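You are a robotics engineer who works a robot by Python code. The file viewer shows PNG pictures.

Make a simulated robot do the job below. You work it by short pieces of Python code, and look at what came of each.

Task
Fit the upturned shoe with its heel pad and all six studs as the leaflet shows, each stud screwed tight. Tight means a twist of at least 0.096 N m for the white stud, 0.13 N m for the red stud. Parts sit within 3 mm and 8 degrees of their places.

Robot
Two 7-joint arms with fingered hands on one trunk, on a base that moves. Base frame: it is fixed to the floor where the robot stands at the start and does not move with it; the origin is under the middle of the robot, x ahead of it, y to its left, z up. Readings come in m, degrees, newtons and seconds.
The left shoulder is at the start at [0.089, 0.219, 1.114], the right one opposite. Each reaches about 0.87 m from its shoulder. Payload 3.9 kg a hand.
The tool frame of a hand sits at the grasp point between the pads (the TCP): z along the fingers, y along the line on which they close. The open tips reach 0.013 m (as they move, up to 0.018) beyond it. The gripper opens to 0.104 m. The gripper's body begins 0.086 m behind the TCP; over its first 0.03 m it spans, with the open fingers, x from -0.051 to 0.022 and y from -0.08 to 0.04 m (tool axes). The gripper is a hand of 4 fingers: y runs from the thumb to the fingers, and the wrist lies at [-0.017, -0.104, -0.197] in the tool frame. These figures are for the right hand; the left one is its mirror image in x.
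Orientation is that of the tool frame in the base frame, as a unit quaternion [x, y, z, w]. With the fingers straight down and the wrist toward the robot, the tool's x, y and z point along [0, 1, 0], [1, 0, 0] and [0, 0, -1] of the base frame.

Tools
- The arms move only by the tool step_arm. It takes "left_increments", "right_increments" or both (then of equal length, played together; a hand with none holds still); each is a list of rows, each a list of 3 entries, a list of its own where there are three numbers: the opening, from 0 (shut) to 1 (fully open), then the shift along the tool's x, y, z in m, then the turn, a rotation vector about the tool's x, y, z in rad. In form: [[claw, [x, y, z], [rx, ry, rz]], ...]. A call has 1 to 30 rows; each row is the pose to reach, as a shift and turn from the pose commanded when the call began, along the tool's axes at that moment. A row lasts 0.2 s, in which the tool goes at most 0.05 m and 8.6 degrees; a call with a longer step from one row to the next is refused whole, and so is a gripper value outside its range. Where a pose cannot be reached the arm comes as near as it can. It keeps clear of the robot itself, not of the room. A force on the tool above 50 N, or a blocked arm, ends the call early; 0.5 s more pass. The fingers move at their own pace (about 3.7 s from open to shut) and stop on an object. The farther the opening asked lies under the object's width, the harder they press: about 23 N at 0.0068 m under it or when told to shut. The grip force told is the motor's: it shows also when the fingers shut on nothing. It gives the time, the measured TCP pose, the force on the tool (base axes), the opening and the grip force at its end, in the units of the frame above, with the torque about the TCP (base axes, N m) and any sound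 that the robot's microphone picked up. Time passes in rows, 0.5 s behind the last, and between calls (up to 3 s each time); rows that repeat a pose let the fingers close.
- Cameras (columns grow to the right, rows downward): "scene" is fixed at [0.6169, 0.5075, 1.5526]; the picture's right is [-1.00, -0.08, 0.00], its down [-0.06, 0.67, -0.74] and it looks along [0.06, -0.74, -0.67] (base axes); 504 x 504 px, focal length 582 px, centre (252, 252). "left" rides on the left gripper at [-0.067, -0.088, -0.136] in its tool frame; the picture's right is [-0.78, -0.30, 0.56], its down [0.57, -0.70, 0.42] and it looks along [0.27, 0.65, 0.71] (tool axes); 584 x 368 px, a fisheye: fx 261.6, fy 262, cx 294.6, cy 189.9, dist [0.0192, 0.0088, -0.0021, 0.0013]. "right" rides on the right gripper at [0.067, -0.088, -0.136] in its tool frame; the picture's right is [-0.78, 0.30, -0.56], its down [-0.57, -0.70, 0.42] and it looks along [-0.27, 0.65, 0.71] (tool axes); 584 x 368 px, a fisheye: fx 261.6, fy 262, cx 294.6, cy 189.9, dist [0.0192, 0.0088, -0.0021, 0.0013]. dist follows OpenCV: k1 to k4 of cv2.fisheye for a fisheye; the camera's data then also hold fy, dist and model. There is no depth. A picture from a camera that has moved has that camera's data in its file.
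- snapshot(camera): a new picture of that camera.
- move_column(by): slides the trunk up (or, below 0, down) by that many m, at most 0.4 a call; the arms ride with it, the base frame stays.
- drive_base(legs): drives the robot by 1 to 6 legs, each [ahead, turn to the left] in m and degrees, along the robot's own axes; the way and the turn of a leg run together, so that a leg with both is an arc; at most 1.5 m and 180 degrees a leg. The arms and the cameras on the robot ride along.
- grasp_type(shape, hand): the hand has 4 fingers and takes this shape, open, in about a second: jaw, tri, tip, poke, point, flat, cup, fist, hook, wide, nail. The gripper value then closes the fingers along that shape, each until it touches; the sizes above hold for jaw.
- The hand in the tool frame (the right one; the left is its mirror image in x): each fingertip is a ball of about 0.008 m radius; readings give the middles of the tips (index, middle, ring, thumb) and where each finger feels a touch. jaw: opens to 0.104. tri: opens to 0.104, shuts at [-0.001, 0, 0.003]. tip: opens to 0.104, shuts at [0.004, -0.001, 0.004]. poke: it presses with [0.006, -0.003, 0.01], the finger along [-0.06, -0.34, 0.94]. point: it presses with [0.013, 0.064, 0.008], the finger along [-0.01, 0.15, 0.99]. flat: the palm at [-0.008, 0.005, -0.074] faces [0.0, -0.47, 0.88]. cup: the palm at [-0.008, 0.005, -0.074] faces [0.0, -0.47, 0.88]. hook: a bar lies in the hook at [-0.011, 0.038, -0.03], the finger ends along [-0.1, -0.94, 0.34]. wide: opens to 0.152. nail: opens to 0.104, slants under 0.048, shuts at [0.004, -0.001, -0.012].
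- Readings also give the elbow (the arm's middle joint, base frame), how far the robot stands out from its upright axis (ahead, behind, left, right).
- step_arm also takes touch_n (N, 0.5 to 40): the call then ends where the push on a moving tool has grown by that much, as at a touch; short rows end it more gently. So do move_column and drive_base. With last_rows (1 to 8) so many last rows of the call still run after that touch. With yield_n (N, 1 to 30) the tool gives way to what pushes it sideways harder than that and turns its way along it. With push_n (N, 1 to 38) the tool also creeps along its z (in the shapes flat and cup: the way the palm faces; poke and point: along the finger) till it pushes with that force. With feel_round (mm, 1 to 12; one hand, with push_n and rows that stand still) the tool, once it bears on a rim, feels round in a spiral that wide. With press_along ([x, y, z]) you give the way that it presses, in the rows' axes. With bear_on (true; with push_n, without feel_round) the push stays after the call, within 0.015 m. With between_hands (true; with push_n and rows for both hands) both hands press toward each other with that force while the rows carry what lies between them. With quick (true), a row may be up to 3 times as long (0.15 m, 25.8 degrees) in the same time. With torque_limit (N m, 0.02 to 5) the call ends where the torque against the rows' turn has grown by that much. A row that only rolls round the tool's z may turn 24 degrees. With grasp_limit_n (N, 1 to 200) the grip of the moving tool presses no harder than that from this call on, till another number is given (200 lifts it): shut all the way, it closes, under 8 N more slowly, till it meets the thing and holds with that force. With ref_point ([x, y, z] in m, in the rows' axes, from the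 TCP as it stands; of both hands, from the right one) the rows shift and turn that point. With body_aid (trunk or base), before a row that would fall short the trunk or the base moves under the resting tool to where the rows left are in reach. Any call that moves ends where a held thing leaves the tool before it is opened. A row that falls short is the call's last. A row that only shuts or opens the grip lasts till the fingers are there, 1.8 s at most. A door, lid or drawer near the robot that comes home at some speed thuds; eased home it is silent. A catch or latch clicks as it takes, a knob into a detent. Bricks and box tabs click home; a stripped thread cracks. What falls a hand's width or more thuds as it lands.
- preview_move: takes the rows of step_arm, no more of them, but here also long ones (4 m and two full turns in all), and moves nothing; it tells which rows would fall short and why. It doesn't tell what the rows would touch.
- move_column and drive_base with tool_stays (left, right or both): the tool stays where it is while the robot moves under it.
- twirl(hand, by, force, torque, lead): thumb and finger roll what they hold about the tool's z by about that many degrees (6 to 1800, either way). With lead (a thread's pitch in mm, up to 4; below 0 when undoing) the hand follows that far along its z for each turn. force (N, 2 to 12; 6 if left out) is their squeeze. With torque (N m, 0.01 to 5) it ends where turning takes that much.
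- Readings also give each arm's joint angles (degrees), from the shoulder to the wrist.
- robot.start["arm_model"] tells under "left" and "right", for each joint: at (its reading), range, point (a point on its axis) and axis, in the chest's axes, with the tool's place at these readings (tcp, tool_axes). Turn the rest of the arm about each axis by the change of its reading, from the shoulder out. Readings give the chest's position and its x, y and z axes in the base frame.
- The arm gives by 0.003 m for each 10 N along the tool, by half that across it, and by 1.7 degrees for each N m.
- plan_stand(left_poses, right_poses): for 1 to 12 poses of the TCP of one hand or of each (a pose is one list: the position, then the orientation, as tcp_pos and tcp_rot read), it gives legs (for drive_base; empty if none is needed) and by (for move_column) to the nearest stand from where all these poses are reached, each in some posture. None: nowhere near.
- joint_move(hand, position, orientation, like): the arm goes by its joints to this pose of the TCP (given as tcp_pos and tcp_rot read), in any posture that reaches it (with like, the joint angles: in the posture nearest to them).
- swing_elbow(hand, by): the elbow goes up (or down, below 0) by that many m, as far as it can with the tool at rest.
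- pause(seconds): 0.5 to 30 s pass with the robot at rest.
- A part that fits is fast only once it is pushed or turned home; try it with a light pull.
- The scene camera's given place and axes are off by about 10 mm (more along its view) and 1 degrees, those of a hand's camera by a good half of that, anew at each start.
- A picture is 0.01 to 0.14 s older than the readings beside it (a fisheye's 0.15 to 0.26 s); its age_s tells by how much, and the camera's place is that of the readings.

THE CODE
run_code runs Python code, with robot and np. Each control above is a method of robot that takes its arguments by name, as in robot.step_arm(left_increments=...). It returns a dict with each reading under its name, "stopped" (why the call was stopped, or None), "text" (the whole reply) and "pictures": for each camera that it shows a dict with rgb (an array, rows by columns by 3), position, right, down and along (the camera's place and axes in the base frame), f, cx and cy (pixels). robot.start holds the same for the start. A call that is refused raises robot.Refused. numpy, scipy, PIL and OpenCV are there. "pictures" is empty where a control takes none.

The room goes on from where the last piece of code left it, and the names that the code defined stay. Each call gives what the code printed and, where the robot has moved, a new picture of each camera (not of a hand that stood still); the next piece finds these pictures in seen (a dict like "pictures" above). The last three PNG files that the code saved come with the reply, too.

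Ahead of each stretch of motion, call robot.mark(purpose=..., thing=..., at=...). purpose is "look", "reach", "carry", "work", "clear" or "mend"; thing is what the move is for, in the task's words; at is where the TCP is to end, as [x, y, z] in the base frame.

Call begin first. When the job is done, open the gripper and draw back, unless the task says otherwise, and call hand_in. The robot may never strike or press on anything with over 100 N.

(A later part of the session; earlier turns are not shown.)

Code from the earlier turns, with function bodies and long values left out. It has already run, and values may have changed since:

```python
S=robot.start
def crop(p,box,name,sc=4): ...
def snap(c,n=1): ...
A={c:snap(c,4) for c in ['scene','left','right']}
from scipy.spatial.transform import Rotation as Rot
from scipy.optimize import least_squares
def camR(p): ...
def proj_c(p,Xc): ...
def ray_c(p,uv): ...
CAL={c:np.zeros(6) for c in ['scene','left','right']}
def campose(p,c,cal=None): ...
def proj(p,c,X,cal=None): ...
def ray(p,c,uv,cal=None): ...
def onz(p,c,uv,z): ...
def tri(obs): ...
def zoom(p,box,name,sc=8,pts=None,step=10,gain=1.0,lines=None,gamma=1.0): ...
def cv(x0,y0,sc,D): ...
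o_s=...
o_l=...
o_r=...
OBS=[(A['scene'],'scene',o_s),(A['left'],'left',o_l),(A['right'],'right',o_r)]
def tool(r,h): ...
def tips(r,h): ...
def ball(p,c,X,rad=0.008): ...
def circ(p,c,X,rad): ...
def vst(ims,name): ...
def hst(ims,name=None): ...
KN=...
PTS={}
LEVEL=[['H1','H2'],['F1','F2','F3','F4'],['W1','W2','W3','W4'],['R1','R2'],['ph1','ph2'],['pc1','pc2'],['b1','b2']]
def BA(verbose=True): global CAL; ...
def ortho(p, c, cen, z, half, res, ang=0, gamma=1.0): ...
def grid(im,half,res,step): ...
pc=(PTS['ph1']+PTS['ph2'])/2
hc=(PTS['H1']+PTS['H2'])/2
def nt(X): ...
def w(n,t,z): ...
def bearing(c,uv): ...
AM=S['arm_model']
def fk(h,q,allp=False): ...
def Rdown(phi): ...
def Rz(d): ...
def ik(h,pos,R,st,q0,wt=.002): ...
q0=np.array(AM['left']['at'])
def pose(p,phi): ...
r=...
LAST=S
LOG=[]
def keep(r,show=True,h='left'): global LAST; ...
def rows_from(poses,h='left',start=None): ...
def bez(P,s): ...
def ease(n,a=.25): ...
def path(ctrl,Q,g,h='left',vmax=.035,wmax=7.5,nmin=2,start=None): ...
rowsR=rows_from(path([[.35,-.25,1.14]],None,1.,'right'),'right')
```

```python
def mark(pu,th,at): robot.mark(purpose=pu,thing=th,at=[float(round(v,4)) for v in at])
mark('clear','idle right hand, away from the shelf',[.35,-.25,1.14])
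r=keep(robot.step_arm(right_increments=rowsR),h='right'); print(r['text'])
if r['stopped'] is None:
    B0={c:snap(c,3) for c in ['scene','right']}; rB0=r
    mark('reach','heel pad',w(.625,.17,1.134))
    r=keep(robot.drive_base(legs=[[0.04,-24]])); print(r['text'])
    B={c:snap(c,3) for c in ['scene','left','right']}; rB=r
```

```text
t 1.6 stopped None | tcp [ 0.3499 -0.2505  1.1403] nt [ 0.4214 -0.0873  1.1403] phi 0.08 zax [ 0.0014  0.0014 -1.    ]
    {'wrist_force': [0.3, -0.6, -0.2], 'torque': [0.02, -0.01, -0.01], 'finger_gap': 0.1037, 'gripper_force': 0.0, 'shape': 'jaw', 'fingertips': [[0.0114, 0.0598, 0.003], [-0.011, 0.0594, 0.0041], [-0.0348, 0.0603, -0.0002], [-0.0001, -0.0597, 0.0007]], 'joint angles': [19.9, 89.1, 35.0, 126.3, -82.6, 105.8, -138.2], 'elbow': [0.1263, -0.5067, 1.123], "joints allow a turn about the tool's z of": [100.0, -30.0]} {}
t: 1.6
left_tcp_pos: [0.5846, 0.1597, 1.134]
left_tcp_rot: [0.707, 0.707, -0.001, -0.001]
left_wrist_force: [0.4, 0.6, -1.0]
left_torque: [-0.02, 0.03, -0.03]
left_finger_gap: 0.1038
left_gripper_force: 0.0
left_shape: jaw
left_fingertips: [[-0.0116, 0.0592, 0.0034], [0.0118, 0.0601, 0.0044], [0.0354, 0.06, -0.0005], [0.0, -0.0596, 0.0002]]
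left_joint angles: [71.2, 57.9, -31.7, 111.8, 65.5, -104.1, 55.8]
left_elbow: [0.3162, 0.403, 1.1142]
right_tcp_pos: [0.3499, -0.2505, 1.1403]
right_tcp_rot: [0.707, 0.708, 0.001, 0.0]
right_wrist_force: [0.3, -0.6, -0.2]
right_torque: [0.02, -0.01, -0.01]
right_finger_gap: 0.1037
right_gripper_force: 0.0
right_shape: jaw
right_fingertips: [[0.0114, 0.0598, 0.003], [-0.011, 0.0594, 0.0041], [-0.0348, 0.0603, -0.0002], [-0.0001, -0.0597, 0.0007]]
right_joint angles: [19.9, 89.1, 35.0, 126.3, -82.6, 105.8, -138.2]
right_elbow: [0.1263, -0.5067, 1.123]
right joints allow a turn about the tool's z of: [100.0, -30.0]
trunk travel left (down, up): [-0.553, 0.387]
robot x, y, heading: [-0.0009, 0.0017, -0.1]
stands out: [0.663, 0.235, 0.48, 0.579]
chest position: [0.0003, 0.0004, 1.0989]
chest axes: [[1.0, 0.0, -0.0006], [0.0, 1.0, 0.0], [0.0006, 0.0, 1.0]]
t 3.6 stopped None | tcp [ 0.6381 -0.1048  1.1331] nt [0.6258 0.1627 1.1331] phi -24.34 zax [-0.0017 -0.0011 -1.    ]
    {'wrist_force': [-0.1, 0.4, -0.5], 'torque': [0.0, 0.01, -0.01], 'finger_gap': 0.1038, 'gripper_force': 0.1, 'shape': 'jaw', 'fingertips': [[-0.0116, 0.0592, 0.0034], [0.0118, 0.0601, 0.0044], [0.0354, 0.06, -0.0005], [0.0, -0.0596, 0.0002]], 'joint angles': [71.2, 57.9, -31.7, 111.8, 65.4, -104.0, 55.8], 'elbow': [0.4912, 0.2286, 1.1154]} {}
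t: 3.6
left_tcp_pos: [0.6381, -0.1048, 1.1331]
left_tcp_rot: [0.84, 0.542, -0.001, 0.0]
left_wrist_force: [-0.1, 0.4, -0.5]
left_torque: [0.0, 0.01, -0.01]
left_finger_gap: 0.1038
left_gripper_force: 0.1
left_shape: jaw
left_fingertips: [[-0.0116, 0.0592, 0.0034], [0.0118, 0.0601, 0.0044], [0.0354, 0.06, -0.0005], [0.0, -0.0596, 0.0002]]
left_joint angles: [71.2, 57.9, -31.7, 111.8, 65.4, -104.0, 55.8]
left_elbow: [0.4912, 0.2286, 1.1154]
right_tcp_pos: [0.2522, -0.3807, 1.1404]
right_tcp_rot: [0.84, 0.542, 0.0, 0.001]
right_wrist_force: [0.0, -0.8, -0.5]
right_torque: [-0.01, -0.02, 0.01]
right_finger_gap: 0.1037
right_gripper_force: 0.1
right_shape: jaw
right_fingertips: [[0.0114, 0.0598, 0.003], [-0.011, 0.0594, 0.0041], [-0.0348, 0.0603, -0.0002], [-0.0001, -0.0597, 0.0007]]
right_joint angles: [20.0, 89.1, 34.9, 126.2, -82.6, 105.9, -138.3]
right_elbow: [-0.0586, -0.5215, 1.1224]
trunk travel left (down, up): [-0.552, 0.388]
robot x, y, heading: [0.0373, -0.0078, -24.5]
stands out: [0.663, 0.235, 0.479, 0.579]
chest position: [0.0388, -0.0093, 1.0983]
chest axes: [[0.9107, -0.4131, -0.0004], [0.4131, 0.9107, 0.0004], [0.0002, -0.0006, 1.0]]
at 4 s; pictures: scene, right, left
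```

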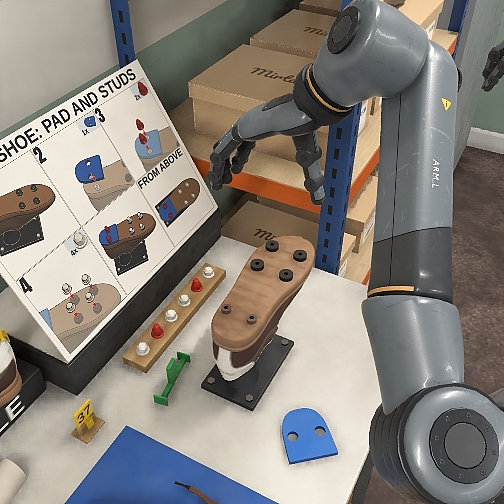

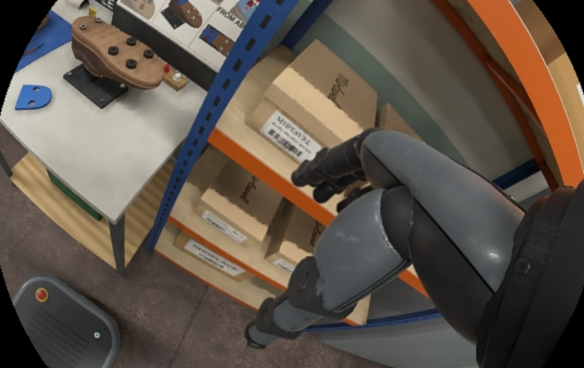

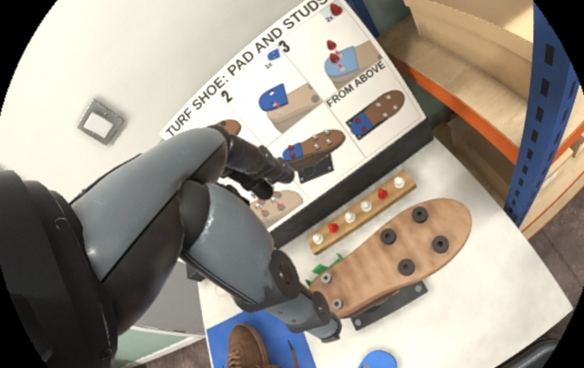

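```python
ks=['H1','H2','F1','F2','F3','F4','W1','R1','W2','W3','R2','W4','b1','b2']
zoom(B['left'],(305,165,480,335),'a.png',7,[proj(B['left'],'left',PTS[k])[0] for k in ks],gamma=.8)
zoom(B['scene'],(200,230,320,410),'b.png',6,[proj(B['scene'],'scene',PTS[k])[0] for k in ks],gamma=.8)
zoom(B['scene'],(200,60,380,220),'c.png',6,lines=[ball(B['scene'],'scene',X) for X in tips(rB,'left')]+[ball(B['scene'],'scene',B['left']['position'],.015)],gamma=.8)
for h in ['left','right']:
    t,R=tool(rB,h); print(R.T@(B[h]['position']-t),Rot.from_matrix(R.T@camR(B[h])).as_rotvec(degrees=True),Rot.from_matrix(tool(S,h)[1].T@camR(A[h])).as_rotvec(degrees=True))
```

```text
[-0.06739684 -0.08895986 -0.13609048] [ -36.15383638  -46.97620138 -139.77341527] [ -36.07067933  -47.09154364 -139.83076629]
[ 0.06758196 -0.08758495 -0.13682082] [-35.8017448   46.91414061 139.96528476] [-36.02256706  46.90338408 139.96612584]
at 4 s; pictures: a.png, b.png, c.png
```

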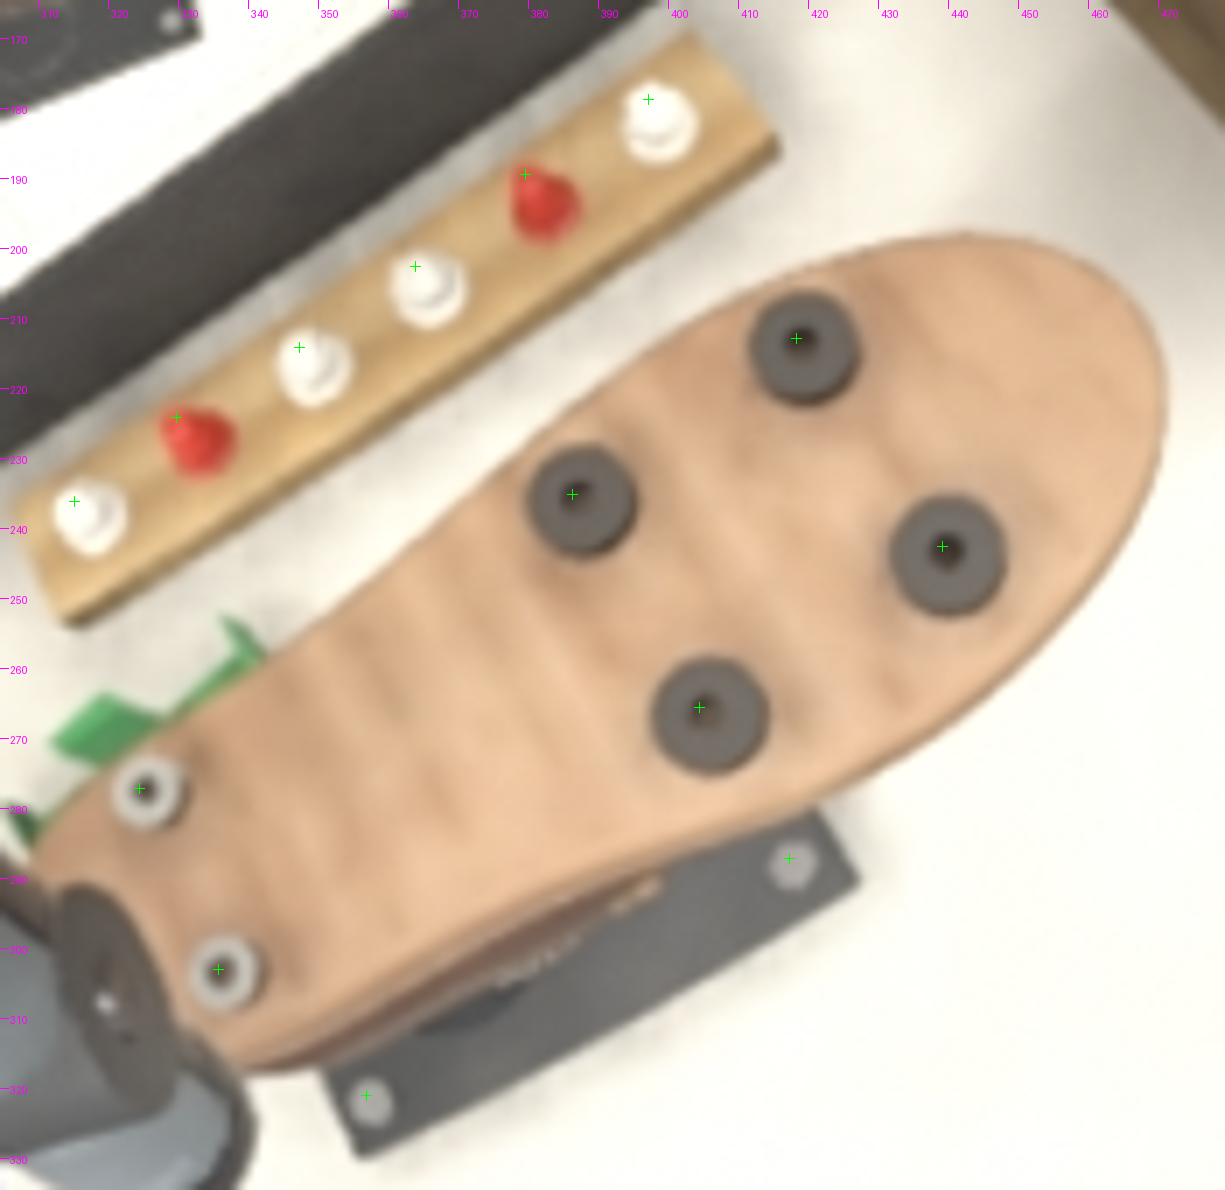

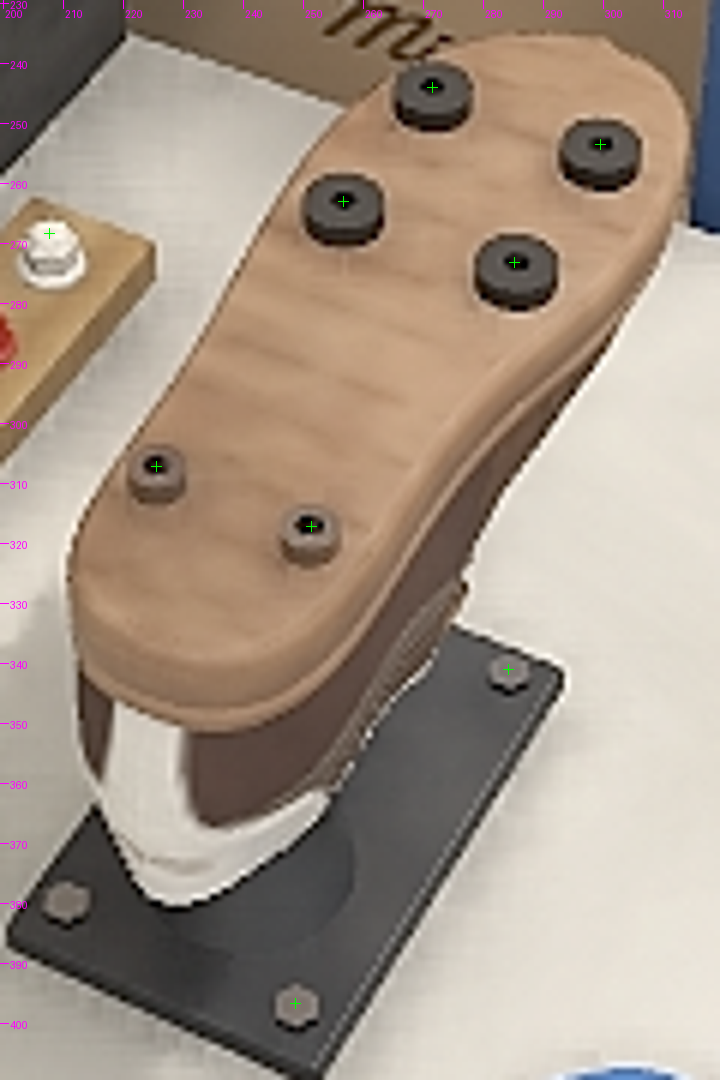

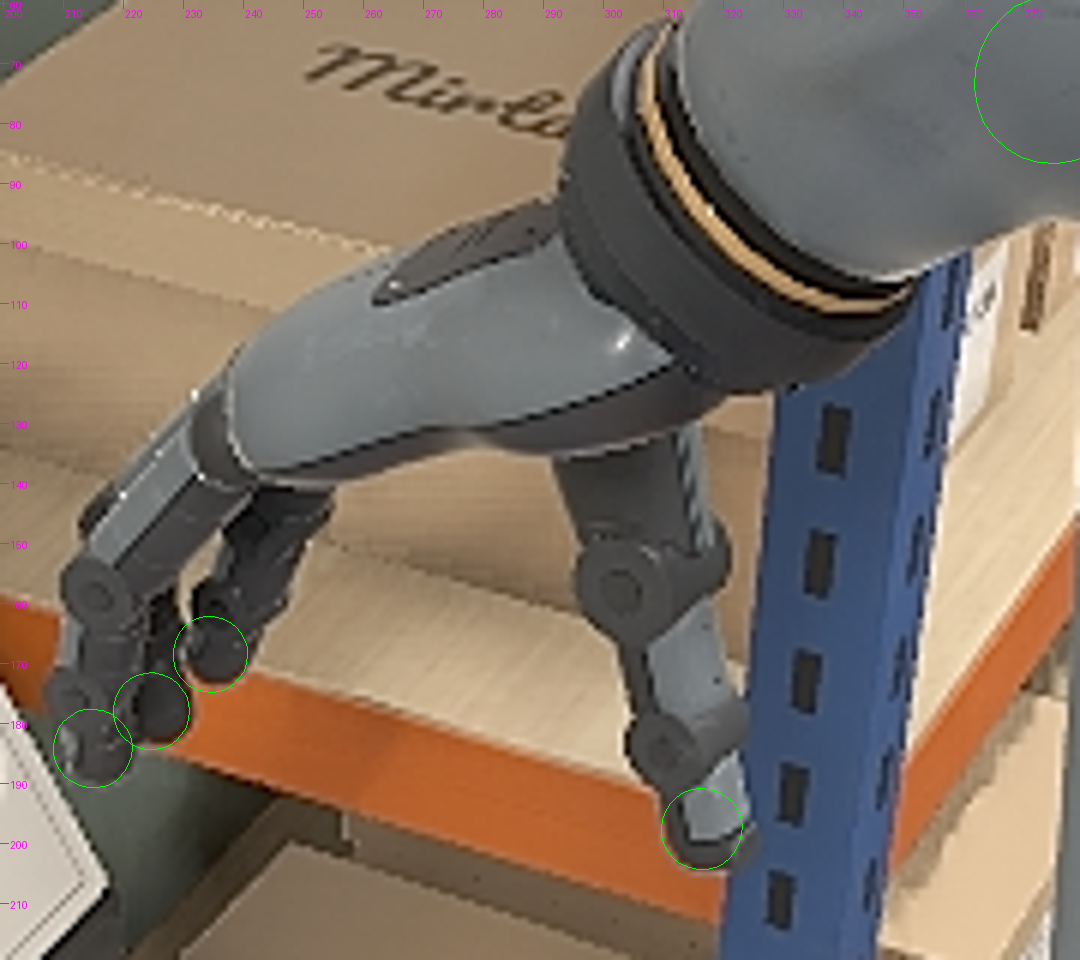

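```python
o_l2=cv(305,165,7,dict(H1=(147,790),H2=(223,970),F1=(579,496),F2=(802,342),F3=(707,711),F4=(947,551),b1=(371,1102),b2=(793,864),W1=(81,505),R1=(179,422),W2=(305,352),W3=(420,272),R2=(530,180),W4=(651,104)))
OBS.append((B['left'],'left',o_l2))
o_s.update(cv(200,230,6,dict(H2=(311,525),F3=(516,262),b2=(509,671))))
tl=tips(rB,'left')
for X,uv in zip(tl[[0,1,3]],cv(200,60,6,dict(a=(213,648),b=(154,708),c=(708,833))).values()): KN.append((B['scene'],'scene',X,uv,.8))
BA()
print(B0['right']['position'])
pc=(PTS['ph1']+PTS['ph2'])/2; hc=(PTS['H1']+PTS['H2'])/2
d=PTS['ph2']-PTS['ph1']; phiP=np.degrees(np.arctan2(d[1],d[0])); print(phiP)
Rp=Rdown(phiP); G=pc-0.007*Rp[:,0]
ps=path([[G[0],G[1],1.13],[G[0],G[1],1.05],[G[0],G[1],.86]],Rp,.77,wmax=8.3)
rows=rows_from(ps); print(len(rows)); print(robot.preview_move(left_increments=rows)['text'])
```

```text
cost 27.42668285431061 204
scene [-9.9 -6.  22.4] [0.89 1.24 0.05] [2.  2.  1.8]
left [-2.1 -1.2 -1.6] [-0.48  0.49  0.33] [0.7 0.8 0.9]
right [ 3.3 -1.6  1.3] [ 0.23  0.21 -0.02] [0.8 0.9 1.3]
F1 [ 0.6564 -0.1578  0.9507] [1.  0.7 1. ] [0.1, 0.3, 0.2, 0.2]
F2 [ 0.6359 -0.2035  0.9506] [0.9 0.7 1. ] [0.1, 0.5, 0.4, 0.1]
F3 [ 0.6129 -0.1386  0.9507] [0.9 0.6 1. ] [0.2, 0.1, 0.2, 0.2]
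F4 [ 0.5923 -0.1841  0.9507] [0.8 0.6 1. ] [0.1, 0.0, 0.3, 0.1]
H1 [ 0.694  -0.0639  0.9505] [1.  0.7 0.9] [0.2, 0.3, 0.2, 0.2]
H2 [ 0.6574 -0.048   0.9507] [0.9 0.7 0.9] [0.2, 0.1, 0.3, 0.2]
R1 [ 0.8143 -0.1258  0.8333] [1.7 1.1 1.5] [0.0, 0.3, 0.1, 0.2]
R2 [ 0.7654 -0.2347  0.8332] [1.6 1.1 1.5] [0.2, 0.1, 0.1, 0.1]
W1 [ 0.8304 -0.089   0.8265] [1.8 1.1 1.4] [0.3, 0.4, 0.2, 0.1]
W2 [ 0.7983 -0.1622  0.8266] [1.7 1.1 1.4] [0.1, 0.2, 0.2, 0.2]
W3 [ 0.782  -0.1984  0.8266] [1.6 1.1 1.4] [0.0, 0.4, 0.3, 0.1]
W4 [ 0.7495 -0.2713  0.8266] [1.5 1.2 1.4] [0.3, 0.1, 0.5, 0.2]
b1 [ 0.657  -0.0143  0.814 ] [1.3 0.9 1.5] [0.1, 0.4, 0.1, 0.4]
b2 [ 0.6074 -0.1244  0.8139] [1.2 0.8 1.5] [0.2, 0.1, 0.4, 0.1]
mat [0.8294 0.0376 0.8002] [1.9 1.1 1.9] [0.2, 0.1, 0.4]
pc1 [0.5951 0.0798 0.8046] [1.2 0.9 1.8] [0.3, 0.7, 0.5]
pc2 [0.5292 0.0598 0.8048] [1.2 0.8 1.8] [0.6, 0.3, 0.4]
ph1 [0.5917 0.0404 0.8073] [1.2 0.8 1.7] [0.1, 0.2, 0.2]
ph2 [0.5533 0.0292 0.8073] [1.2 0.8 1.7] [0.1, 0.2, 0.1]
[('left', array([0.6, 0.3])), ('left', array([0.7, 0.7])), ('left', array([ 0.3, -1. ])), ('right', array([1.1, 0. ])), ('right', array([-0.6, -0.1])), ('right', array([ 0.5, -2.9])), ('scene', array([ 0.6, -0.5])), ('scene', array([0.1, 0.7])), ('scene', array([ 1.1, -0.7])), ('scene', array([ 1.1, -0.1])), ('scene', array([-0.3,  0.5])), ('scene', array([-0.3,  0. ])), ('scene', array([-0.8, -0.9]))]
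[ 0.2614 -0.1824  1.2772]
-163.69712755386246
23
every row is in reach
left fingertips at the last pose, as now bent (base frame): [[0.51, 0.037, 0.858], [0.515, 0.015, 0.856], [0.522, -0.008, 0.86], [0.627, 0.059, 0.86]]
at 4 s; pictures: scene
```

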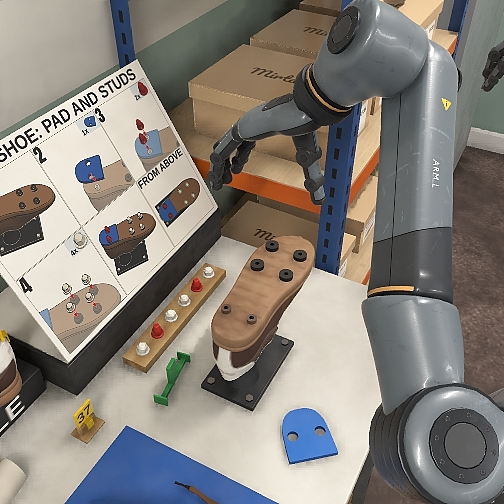

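```python
mark('reach','heel pad',[G[0],G[1],.817])
r=keep(robot.grasp_type(shape='tri',hand='left'))
CAMT=np.array([-.067,-.088,-.136]); CAMR=Rot.from_rotvec([-36.0,-46.97,-139.88],degrees=True).as_matrix()
def tcp_from_cam(p):
    R=camR(p)@CAMR.T; return p['position']-R@CAMT,R
def meanpose(L,wt=None): return np.average([a for a,b in L],0,weights=wt),Rot.from_matrix([b for a,b in L]).mean(weights=wt).as_matrix()
CMD=meanpose([tool(rB,'left'),tool(r,'left'),tcp_from_cam(B['left'])]); print(CMD)
def go(ps,show=True,**kw):
    global CMD
    r=robot.step_arm(left_increments=rows_from(ps,start=CMD),**kw); keep(r,show)
    CMD=(np.array(ps[-1][1],float),ps[-1][2]); r['cmd']=CMD
    L=[tool(r,'left')]+([tcp_from_cam(r['pictures']['left'])] if 'left' in r['pictures'] else [])
    if show: print('    meas-cmd mm',[((a-CMD[0])*1e3).round(1) for a,b in L],[Rot.from_matrix(b@CMD[1].T).as_rotvec(degrees=True).round(2) for a,b in L])
    return r
r=go(path([[G[0],G[1],1.13],[G[0],G[1],1.05],[G[0],G[1],.85]],Rp,.79,wmax=8.3,start=CMD))
C={c:snap(c,3) for c in ['scene','left']}; rC=r
```

```text
t 4.5 stopped None | tcp [ 0.638  -0.1045  1.1332] nt [0.6256 0.1629 1.1332] phi -24.34 zax [-0.0017 -0.0011 -1.    ]
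    {'wrist_force': [0.0, 0.2, -0.1], 'torque': [-0.01, 0.03, 0.0], 'finger_gap': 0.1038, 'gripper_force': 0.0, 'shape': 'tri', 'fingertips': [[-0.0116, 0.0592, 0.0034], [0.0118, 0.0601, 0.0044], [0.0297, -0.007, -0.0509], [0.0, -0.0596, 0.0002]], 'joint angles': [71.2, 57.9, -31.8, 111.8, 65.4, -104.0, 55.8], 'elbow': [0.4912, 0.2286, 1.1154]} {}
(array([ 0.63779967, -0.10462681,  1.13323779]), array([[ 0.41226421,  0.91106363, -0.00113411],
       [ 0.91106388, -0.41226492, -0.00048528],
       [-0.00090968, -0.00083319, -0.99999924]]))
t 9.6 stopped None | tcp [0.5692 0.0423 0.8494] nt [0.5033 0.2693 0.8494] phi -163.74 zax [-0.0032  0.0024 -1.    ]
    {'wrist_force': [0.1, 0.0, -0.2], 'torque': [-0.02, 0.02, 0.02], 'finger_gap': 0.084, 'gripper_force': 0.1, 'shape': 'tri', 'fingertips': [[-0.0114, 0.0489, 0.0038], [0.0107, 0.0482, 0.0044], [0.0306, -0.0076, -0.0545], [-0.0005, -0.0504, 0.0026]], 'joint angles': [40.4, 66.8, -33.5, 102.6, 114.8, -104.9, -94.6], 'elbow': [0.4412, 0.3155, 1.0347], "joints allow a turn about the tool's z of": [100.0, -240.0]} {}
    meas-cmd mm [array([-1.3,  0.8, -0.6])] [array([ 0.14,  0.18, -0.04])]
at 10 s; pictures: scene, left
```

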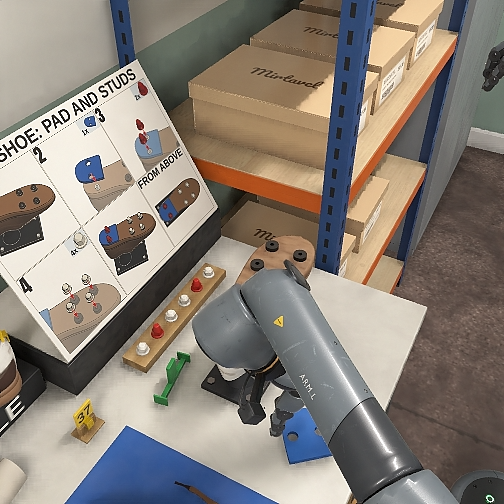

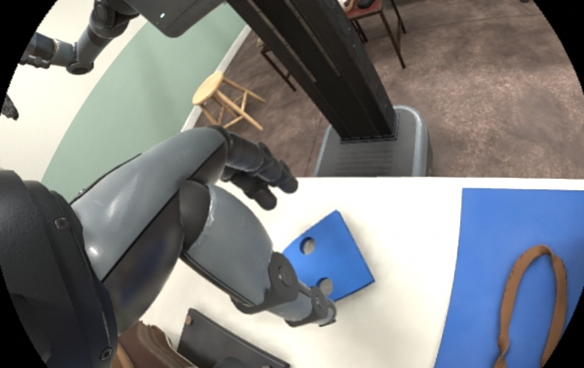

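```python
print(tcp_from_cam(C['left'])[0]-CMD[0])
zoom(C['left'],(240,160,400,335),'a.png',6,[proj(C['left'],'left',PTS[k])[0] for k in ['ph1','ph2','pc1','pc2']],gamma=.8,
  lines=[ball(C['left'],'left',X) for X in tips(rC,'left')]+[circ(C['left'],'left',PTS[k],.008) for k in ['ph1','ph2']])
zoom(C['left'],(240,160,400,335),'b.png',6,gamma=.8)
print(proj(C['left'],'left',PTS['b2']))
```

```text
[0.00030803 0.00076991 0.00135064]
[[188.9379099  315.67393884]]
at 10 s; pictures: a.png, b.png
```

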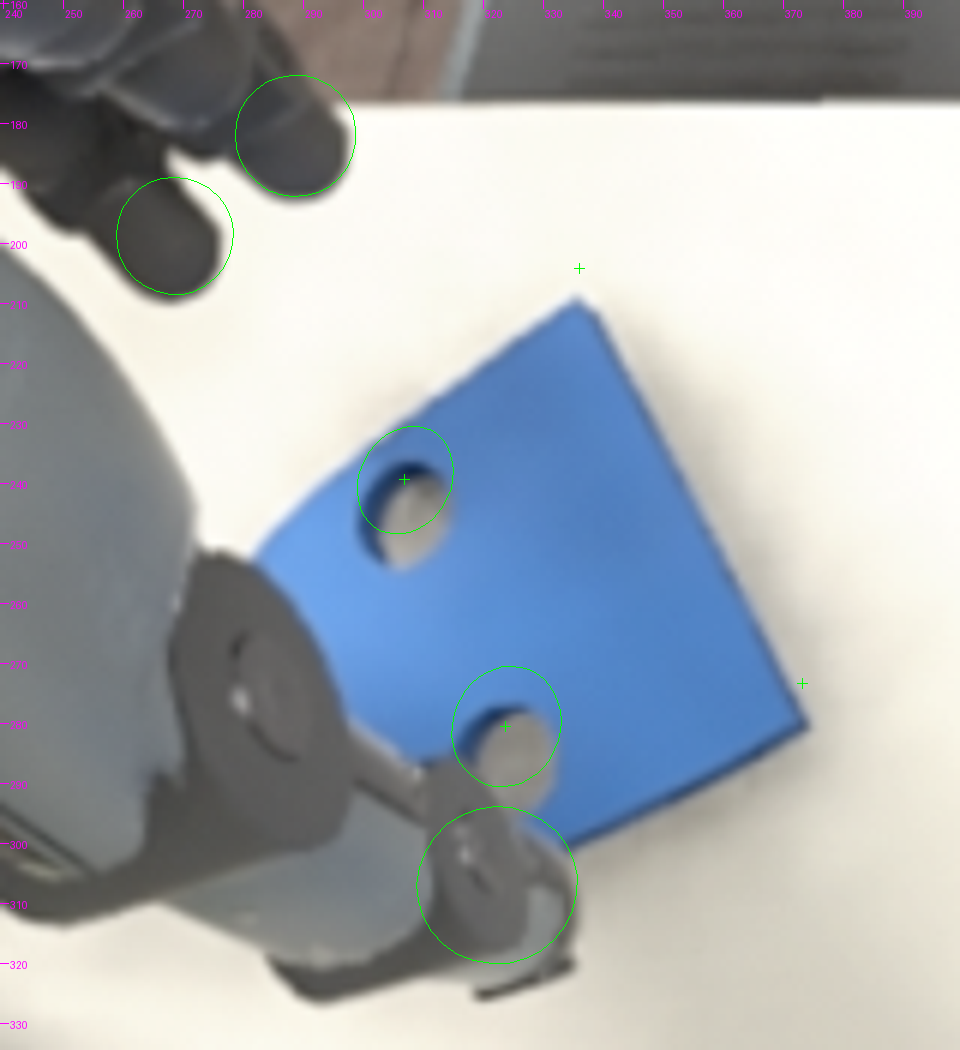

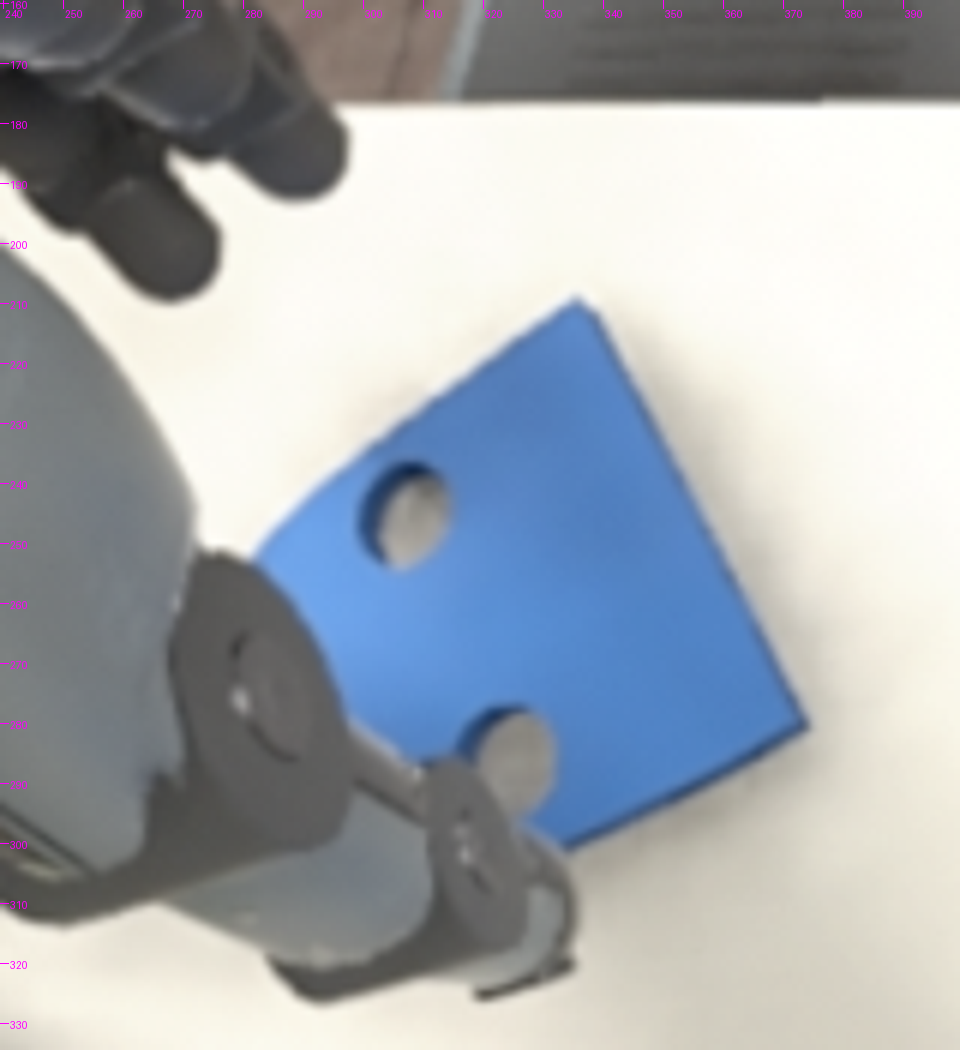

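```python
def fixpic(p,*poses):
    t,R=meanpose([tcp_from_cam(p)]+list(poses)); q=dict(p); M=R@CAMR
    q['position']=t+R@CAMT; q['right'],q['down'],q['along']=M.T; q['tcp']=(t,R); return q
A['left']=fixpic(A['left'],tool(S,'left'),tool(rB0,'left')); B['left']=fixpic(B['left'],tool(rB,'left')); C['left']=fixpic(C['left'],tool(rC,'left'),CMD)
o_l3=cv(240,160,6,dict(ph2=(406,516),ph1=(505,764),pc2=(577,297),pc1=(805,718)))
for o in (o_s,o_r):
    o.pop('pc1',0);o.pop('pc2',0)
OBS=[(A['scene'],'scene',o_s),(A['left'],'left',o_l),(A['right'],'right',o_r),(B['left'],'left',o_l2),(C['left'],'left',o_l3)]
# tool-frame picture for fingertip observations
TP=dict(C['left']); TP['position']=CAMT.copy(); TP['right'],TP['down'],TP['along']=CAMR.T
KN=[k for k in KN if k[1]!='left']
ft=np.array(S['left_fingertips']); KN+=[(TP,'left',ft[0],(284.7,174.5),1.),(TP,'left',ft[1],(263.7,190.5),1.),(TP,'left',ft[3],(325.9,326.5),2.)]
ft=np.array(rC['left_fingertips']); KN+=[(TP,'left',ft[0],(288.2,182.8),1.),(TP,'left',ft[1],(267.3,199.8),1.)]
def BA(verbose=True):
    names=sorted({k for p,c,o in OBS for k in o})
    names=[k for k in names if sum(k in o for p,c,o in OBS)>=2]
    X0=np.array([PTS[k] if k in PTS else tri([(p,c,o[k]) for p,c,o in OBS if k in o]) for k in names])
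    cs=['scene','left','right']; n0=18+3*len(names)
    def un(x): return {c:x[6*i:6*i+6] for i,c in enumerate(cs)},dict(zip(names,x[18:n0].reshape(-1,3))),x[n0:].reshape(-1,6)
    def f(x):
        cal,X,E=un(x); r=[]
        for (p,c,o),e in zip(OBS,E):
            ks=[k for k in o if k in X]
            if ks: r+=list(((proj(p,c,np.array([X[k] for k in ks]),{c:cal[c]+e})-np.array([o[k] for k in ks]))/.3).ravel())
            s=.01 if c=='scene' else 1
            r+=list(e[:3]/.0004/s)+list(e[3:]/.0015/s)
        for p,c,Y,uv,s in KN: r+=list((proj(p,c,Y,cal)[0]-uv)/s)
        for c in cs:
            s=1 if c=='scene' else .55
            r+=list(cal[c][:3]/(np.array([.008,.008,.016])*s))+list(cal[c][3:]/(.015*s))
        for g in LEVEL:
            g=[k for k in g if k in X]
            if g: z=np.array([X[k][2] for k in g]); r+=list((z-z.mean())/.0002)
        for k,z,s in ZKN:
            if k in X: r.append((X[k][2]-z)/s)
        return np.array(r)
    s=least_squares(f,np.r_[np.concatenate([CAL[c] for c in cs]),X0.ravel(),np.zeros(6*len(OBS))],loss='soft_l1',f_scale=2,x_scale=.001,max_nfev=25)
    cal,X,E=un(s.x); CAL.update(cal); PTS.update(X)
    Cv=np.linalg.inv(s.jac.T@s.jac); sd=np.sqrt(np.diag(Cv))
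    print('cost',s.cost,len(s.fun)-len(s.x))
    for i,c in enumerate(cs): print(c,(cal[c][:3]*1e3).round(1),np.degrees(cal[c][3:]).round(2),(sd[6*i:6*i+3]*1e3).round(1))
    if verbose:
        for i,k in enumerate(names): print(k,X[k].round(4),(sd[18+3*i:21+3*i]*1e3).round(1),[float(np.linalg.norm(proj(p,c,X[k],{c:cal[c]+e})[0]-o[k]).round(1)) for (p,c,o),e in zip(OBS,E) if k in o])
        print([(c[0],(proj(p,c,Y)[0]-uv).round(1).tolist()) for p,c,Y,uv,s in KN])
        print((E*1e3).round(1))
LEVEL=[['H1','H2'],['F1','F2','F3','F4'],['W1','W2','W3','W4'],['R1','R2'],['ph1','ph2','pc1','pc2'],['b1','b2']]; ZKN=[]
BA()
zoom(C['left'],(160,295,300,368),'a.png',6,[proj(C['left'],'left',PTS[k])[0] for k in ['b1','b2']],gamma=.8)
```

```text
cost 31.809138965743625 133
scene [-5.  -4.8 21.2] [1.03 0.76 0.23] [1.7 1.6 1.3]
left [-2.  -0.7 -1. ] [-0.19  0.27 -0.02] [0.6 0.6 0.7]
right [ 1.9 -0.6  2.1] [ 0.51  0.63 -0.14] [0.7 0.9 1.3]
F1 [ 0.6591 -0.1593  0.9502] [0.6 0.6 0.9] [0.2, 0.2, 0.1, 0.1]
F2 [ 0.6387 -0.2052  0.9501] [0.6 0.7 0.9] [0.1, 0.4, 0.3, 0.0]
F3 [ 0.6153 -0.1401  0.9502] [0.5 0.6 0.9] [0.1, 0.1, 0.1, 0.1]
F4 [ 0.5948 -0.1858  0.9502] [0.5 0.7 0.9] [0.2, 0.1, 0.2, 0.1]
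H1 [ 0.6965 -0.0651  0.9499] [0.5 0.6 0.9] [0.1, 0.2, 0.2, 0.2]
H2 [ 0.6596 -0.0492  0.95  ] [0.5 0.5 0.9] [0.2, 0.1, 0.2, 0.3]
R1 [ 0.8184 -0.1274  0.8328] [0.9 1.  1.5] [0.0, 0.2, 0.1, 0.2]
R2 [ 0.7697 -0.2369  0.8328] [0.9 1.2 1.5] [0.2, 0.1, 0.1, 0.1]
W1 [ 0.8344 -0.0905  0.826 ] [0.9 0.9 1.5] [0.3, 0.3, 0.1, 0.2]
W2 [ 0.8025 -0.164   0.826 ] [0.9 1.  1.5] [0.1, 0.1, 0.2, 0.2]
W3 [ 0.7863 -0.2005  0.826 ] [0.9 1.1 1.5] [0.0, 0.4, 0.2, 0.1]
W4 [ 0.7539 -0.2738  0.8261] [0.9 1.3 1.5] [0.2, 0.1, 0.5, 0.2]
b1 [ 0.6602 -0.016   0.8122] [0.7 0.7 1.3] [0.1, 0.3, 0.1, 0.3]
b2 [ 0.6108 -0.1267  0.8121] [0.7 0.8 1.3] [0.2, 0.1, 0.4, 0.0]
mat [0.8332 0.0365 0.7992] [1.  0.9 1.8] [0.2, 0.2, 0.3]
pc1 [0.5972 0.079  0.8047] [0.6 0.5 1.2] [0.9, 0.2]
pc2 [0.5317 0.0584 0.8048] [0.7 0.6 1.2] [0.2, 0.1]
ph1 [0.5943 0.0386 0.8048] [0.6 0.6 1.2] [0.0, 0.2, 0.1, 0.1]
ph2 [0.556  0.0274 0.8048] [0.6 0.6 1.2] [0.2, 0.1, 0.2, 0.0]
[('r', [0.9, 0.0]), ('r', [-0.8, 0.0]), ('r', [0.6, -2.4]), ('s', [0.3, -0.9]), ('s', [-0.4, 0.4]), ('s', [1.9, -1.2]), ('s', [1.6, -0.0]), ('s', [0.5, 1.1]), ('s', [0.5, 0.6]), ('s', [-0.3, -0.8]), ('l', [-0.0, -0.1]), ('l', [-0.1, 0.2]), ('l', [-1.7, -1.1]), ('l', [0.2, 0.8]), ('l', [0.6, 0.6])]
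[[-0.   0.   0.  -0.  -0.  -0. ]
 [ 0.  -0.2 -0.1 -0.4  0.3 -0.1]
 [-0.1  0.2 -0.1 -0.2  0.1 -0.1]
 [-0.1  0.1 -0.1  0.4 -0.3  0.1]
 [-0.  -0.2  0.1  0.5  0.  -0.1]]
at 10 s; pictures: a.png
```

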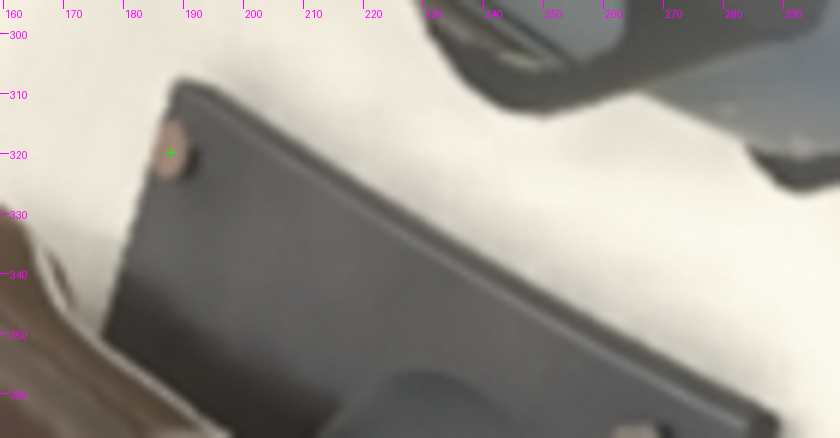

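```python
o_l3.update(cv(160,295,6,dict(b2=(170,150))))
pc=(PTS['ph1']+PTS['ph2'])/2; hc=(PTS['H1']+PTS['H2'])/2
G=pc-0.006*Rp[:,0]+.0008*Rp[:,1]
mark('reach','heel pad',[G[0],G[1],.812])
r=go(path([[G[0],G[1],.84],[G[0],G[1],.83],[G[0],G[1],.808]],Rp,.74,vmax=.005,start=CMD),touch_n=2.5)
print(r['text'])
D={c:snap(c,2) for c in ['scene','left']}; rD=r
zoom(D['left'],(240,150,400,325),'a.png',6,[proj(D['left'],'left',PTS[k])[0] for k in ['ph1','ph2','pc1','pc2']],gamma=.8)
```

```text
t 12.3 stopped stopped in row 10 (left hand): the force on the tool changed by as much as was asked; the commanded pose now lies on the row's line, as far along as the tool got | tcp [0.5714 0.0389 0.82  ] nt [0.5066 0.2671 0.82  ] phi -163.74 zax [-0.0032  0.0024 -1.    ]
    {'wrist_force': [0.6, -0.4, 0.3], 'torque': [-0.01, -0.02, -0.03], 'finger_gap': 0.0757, 'gripper_force': 0.1, 'shape': 'tri', 'fingertips': [[-0.0118, 0.0463, 0.0041], [0.0107, 0.047, 0.0043], [0.0306, -0.0076, -0.0545], [0.0005, -0.0473, 0.0036]], 'joint angles': [39.0, 64.5, -35.3, 100.7, 111.3, -103.3, -96.7], 'elbow': [0.4391, 0.3106, 1.0235], "joints allow a turn about the tool's z of": [100.0, -240.0]} {'stopped in row 10 (left hand)': "the force on the tool changed by as much as was asked; the commanded pose now lies on the row's line, as far along as the tool got"}
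    meas-cmd mm [array([-1.3,  0.4, 12. ])] [array([ 0.14,  0.18, -0.04])]
t: 12.3
left_tcp_pos: [0.5714, 0.0389, 0.82]
left_tcp_rot: [0.8, -0.6, -0.002, 0.0]
left_wrist_force: [0.6, -0.4, 0.3]
left_torque: [-0.01, -0.02, -0.03]
left_finger_gap: 0.0757
left_gripper_force: 0.1
left_shape: tri
left_fingertips: [[-0.0118, 0.0463, 0.0041], [0.0107, 0.047, 0.0043], [0.0306, -0.0076, -0.0545], [0.0005, -0.0473, 0.0036]]
left_joint angles: [39.0, 64.5, -35.3, 100.7, 111.3, -103.3, -96.7]
left_elbow: [0.4391, 0.3106, 1.0235]
right_tcp_pos: [0.2518, -0.3803, 1.1406]
right_tcp_rot: [0.841, 0.541, 0.0, 0.001]
right_wrist_force: [-0.1, 0.6, 0.4]
right_torque: [0.04, 0.0, 0.01]
right_finger_gap: 0.1037
right_gripper_force: 0.1
right_shape: jaw
right_fingertips: [[0.0114, 0.0598, 0.003], [-0.011, 0.0594, 0.0041], [-0.0348, 0.0603, -0.0002], [-0.0001, -0.0597, 0.0007]]
right_joint angles: [19.9, 88.9, 35.0, 126.4, -82.7, 105.9, -138.3]
right_elbow: [-0.0586, -0.5215, 1.1224]
left joints allow a turn about the tool's z of: [100.0, -240.0]
trunk travel left (down, up): [-0.553, 0.387]
robot x, y, heading: [0.0373, -0.0078, -24.5]
stands out: [0.615, 0.235, 0.534, 0.579]
chest position: [0.0378, -0.0091, 1.0995]
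chest axes: [[0.9105, -0.4135, 0.0], [0.4135, 0.9105, 0.0], [0.0, 0.0, 1.0]]
stopped in row 10 (left hand): the force on the tool changed by as much as was asked; the commanded pose now lies on the row's line, as far along as the tool got
at 12 s; pictures: scene, left, a.png
```

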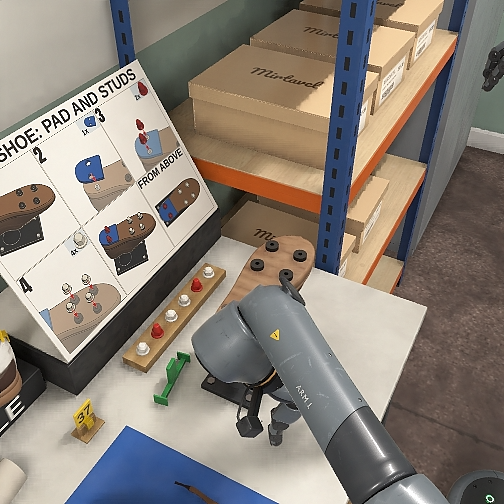

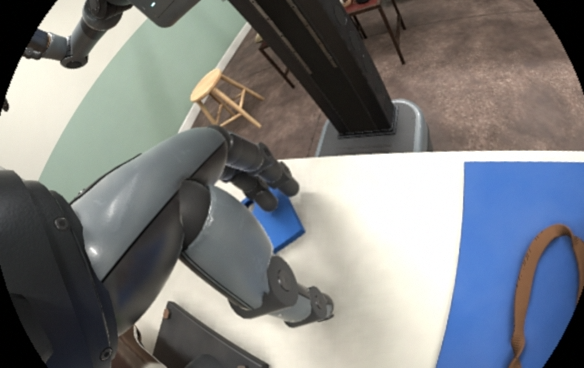

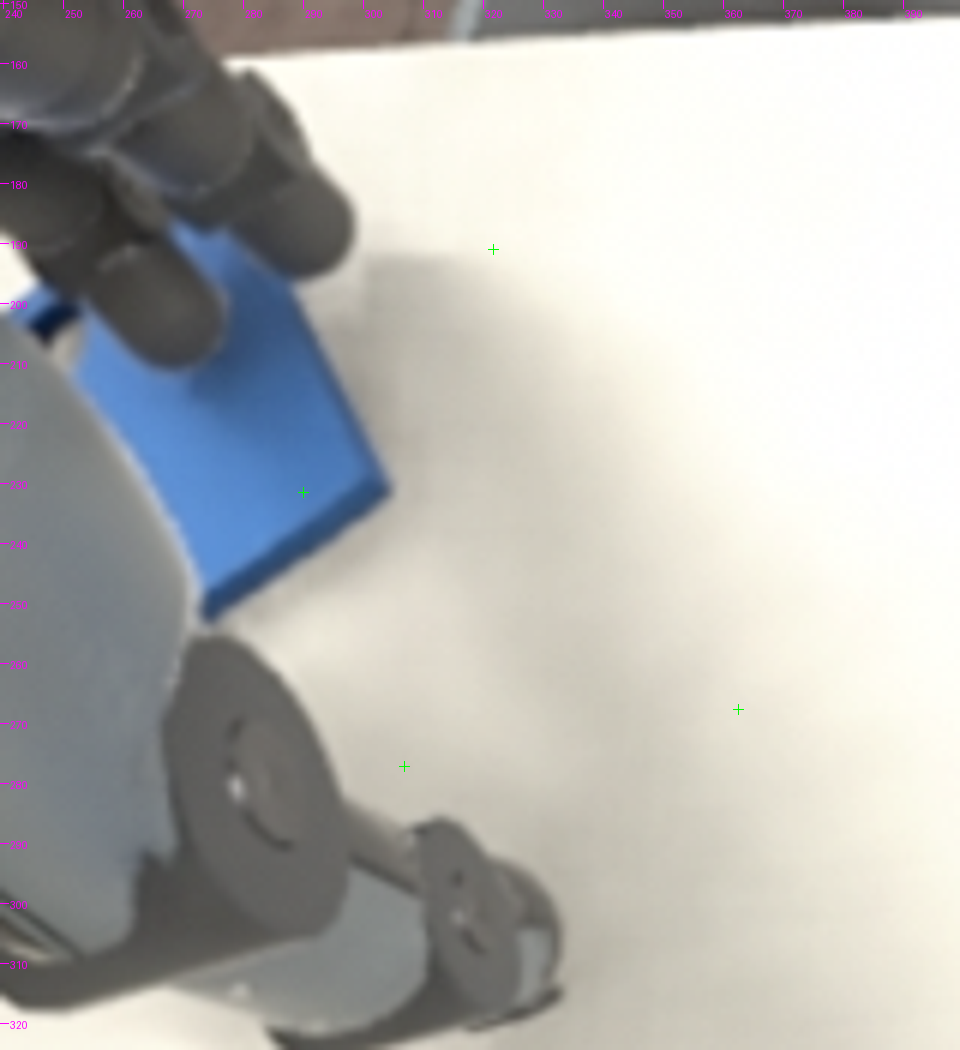

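```python
E={c:snap(c,3) for c in ['scene','left','right']}
print(tcp_from_cam(E['left'])[0])
o=cv(240,150,6,dict(pc1=(378,465),pc1b=(393,490),side=(200,597),flat=(290,295),hole=(52,335)))
for k,uv in o.items():
    X=onz(E['left'],'left',uv,.799 if k=='pc1b' else .805); print(k,X.round(4),nt(X).round(4),(Rp.T@(X-tool(rD,'left')[0])).round(4))
hst([zoom(B['right'],(0,50,90,150),None,7),zoom(E['right'],(0,50,90,150),None,7,lines=[ball(E['right'],'right',X) for X in tips(rD,'left')])],'a.png')
hst([zoom(C['scene'],(220,370,350,480),None,5),zoom(E['scene'],(220,370,350,480),None,5,pts=[proj(E['scene'],'scene',PTS[k])[0] for k in ['ph1','ph2','pc1','pc2']],lines=[ball(E['scene'],'scene',X) for X in tips(rD,'left')])],'b.png')
zoom(E['left'],(190,130,350,335),'c.png',5,gamma=.7,lines=[ball(E['left'],'left',X) for X in tips(rD,'left')])
```

```text
[0.57255516 0.03973205 0.82133188]
pc1 [0.5558 0.0388 0.805 ] [0.4924 0.2606 0.805 ] [-0.0043  0.015   0.015 ]
pc1b [0.5567 0.0372 0.799 ] [0.4939 0.2596 0.799 ] [-0.0025  0.0146  0.021 ]
side [0.566  0.0104 0.805 ] [0.5133 0.2388 0.805 ] [0.0259 0.0131 0.015 ]
flat [0.5265 0.0273 0.805 ] [0.4702 0.2383 0.805 ] [-0.0015  0.0464  0.015 ]
hole [ 0.5164 -0.0169  0.805 ] [0.479  0.1938 0.805 ] [0.0382 0.0684 0.015 ]
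at 12 s; pictures: a.png, b.png, c.png
```

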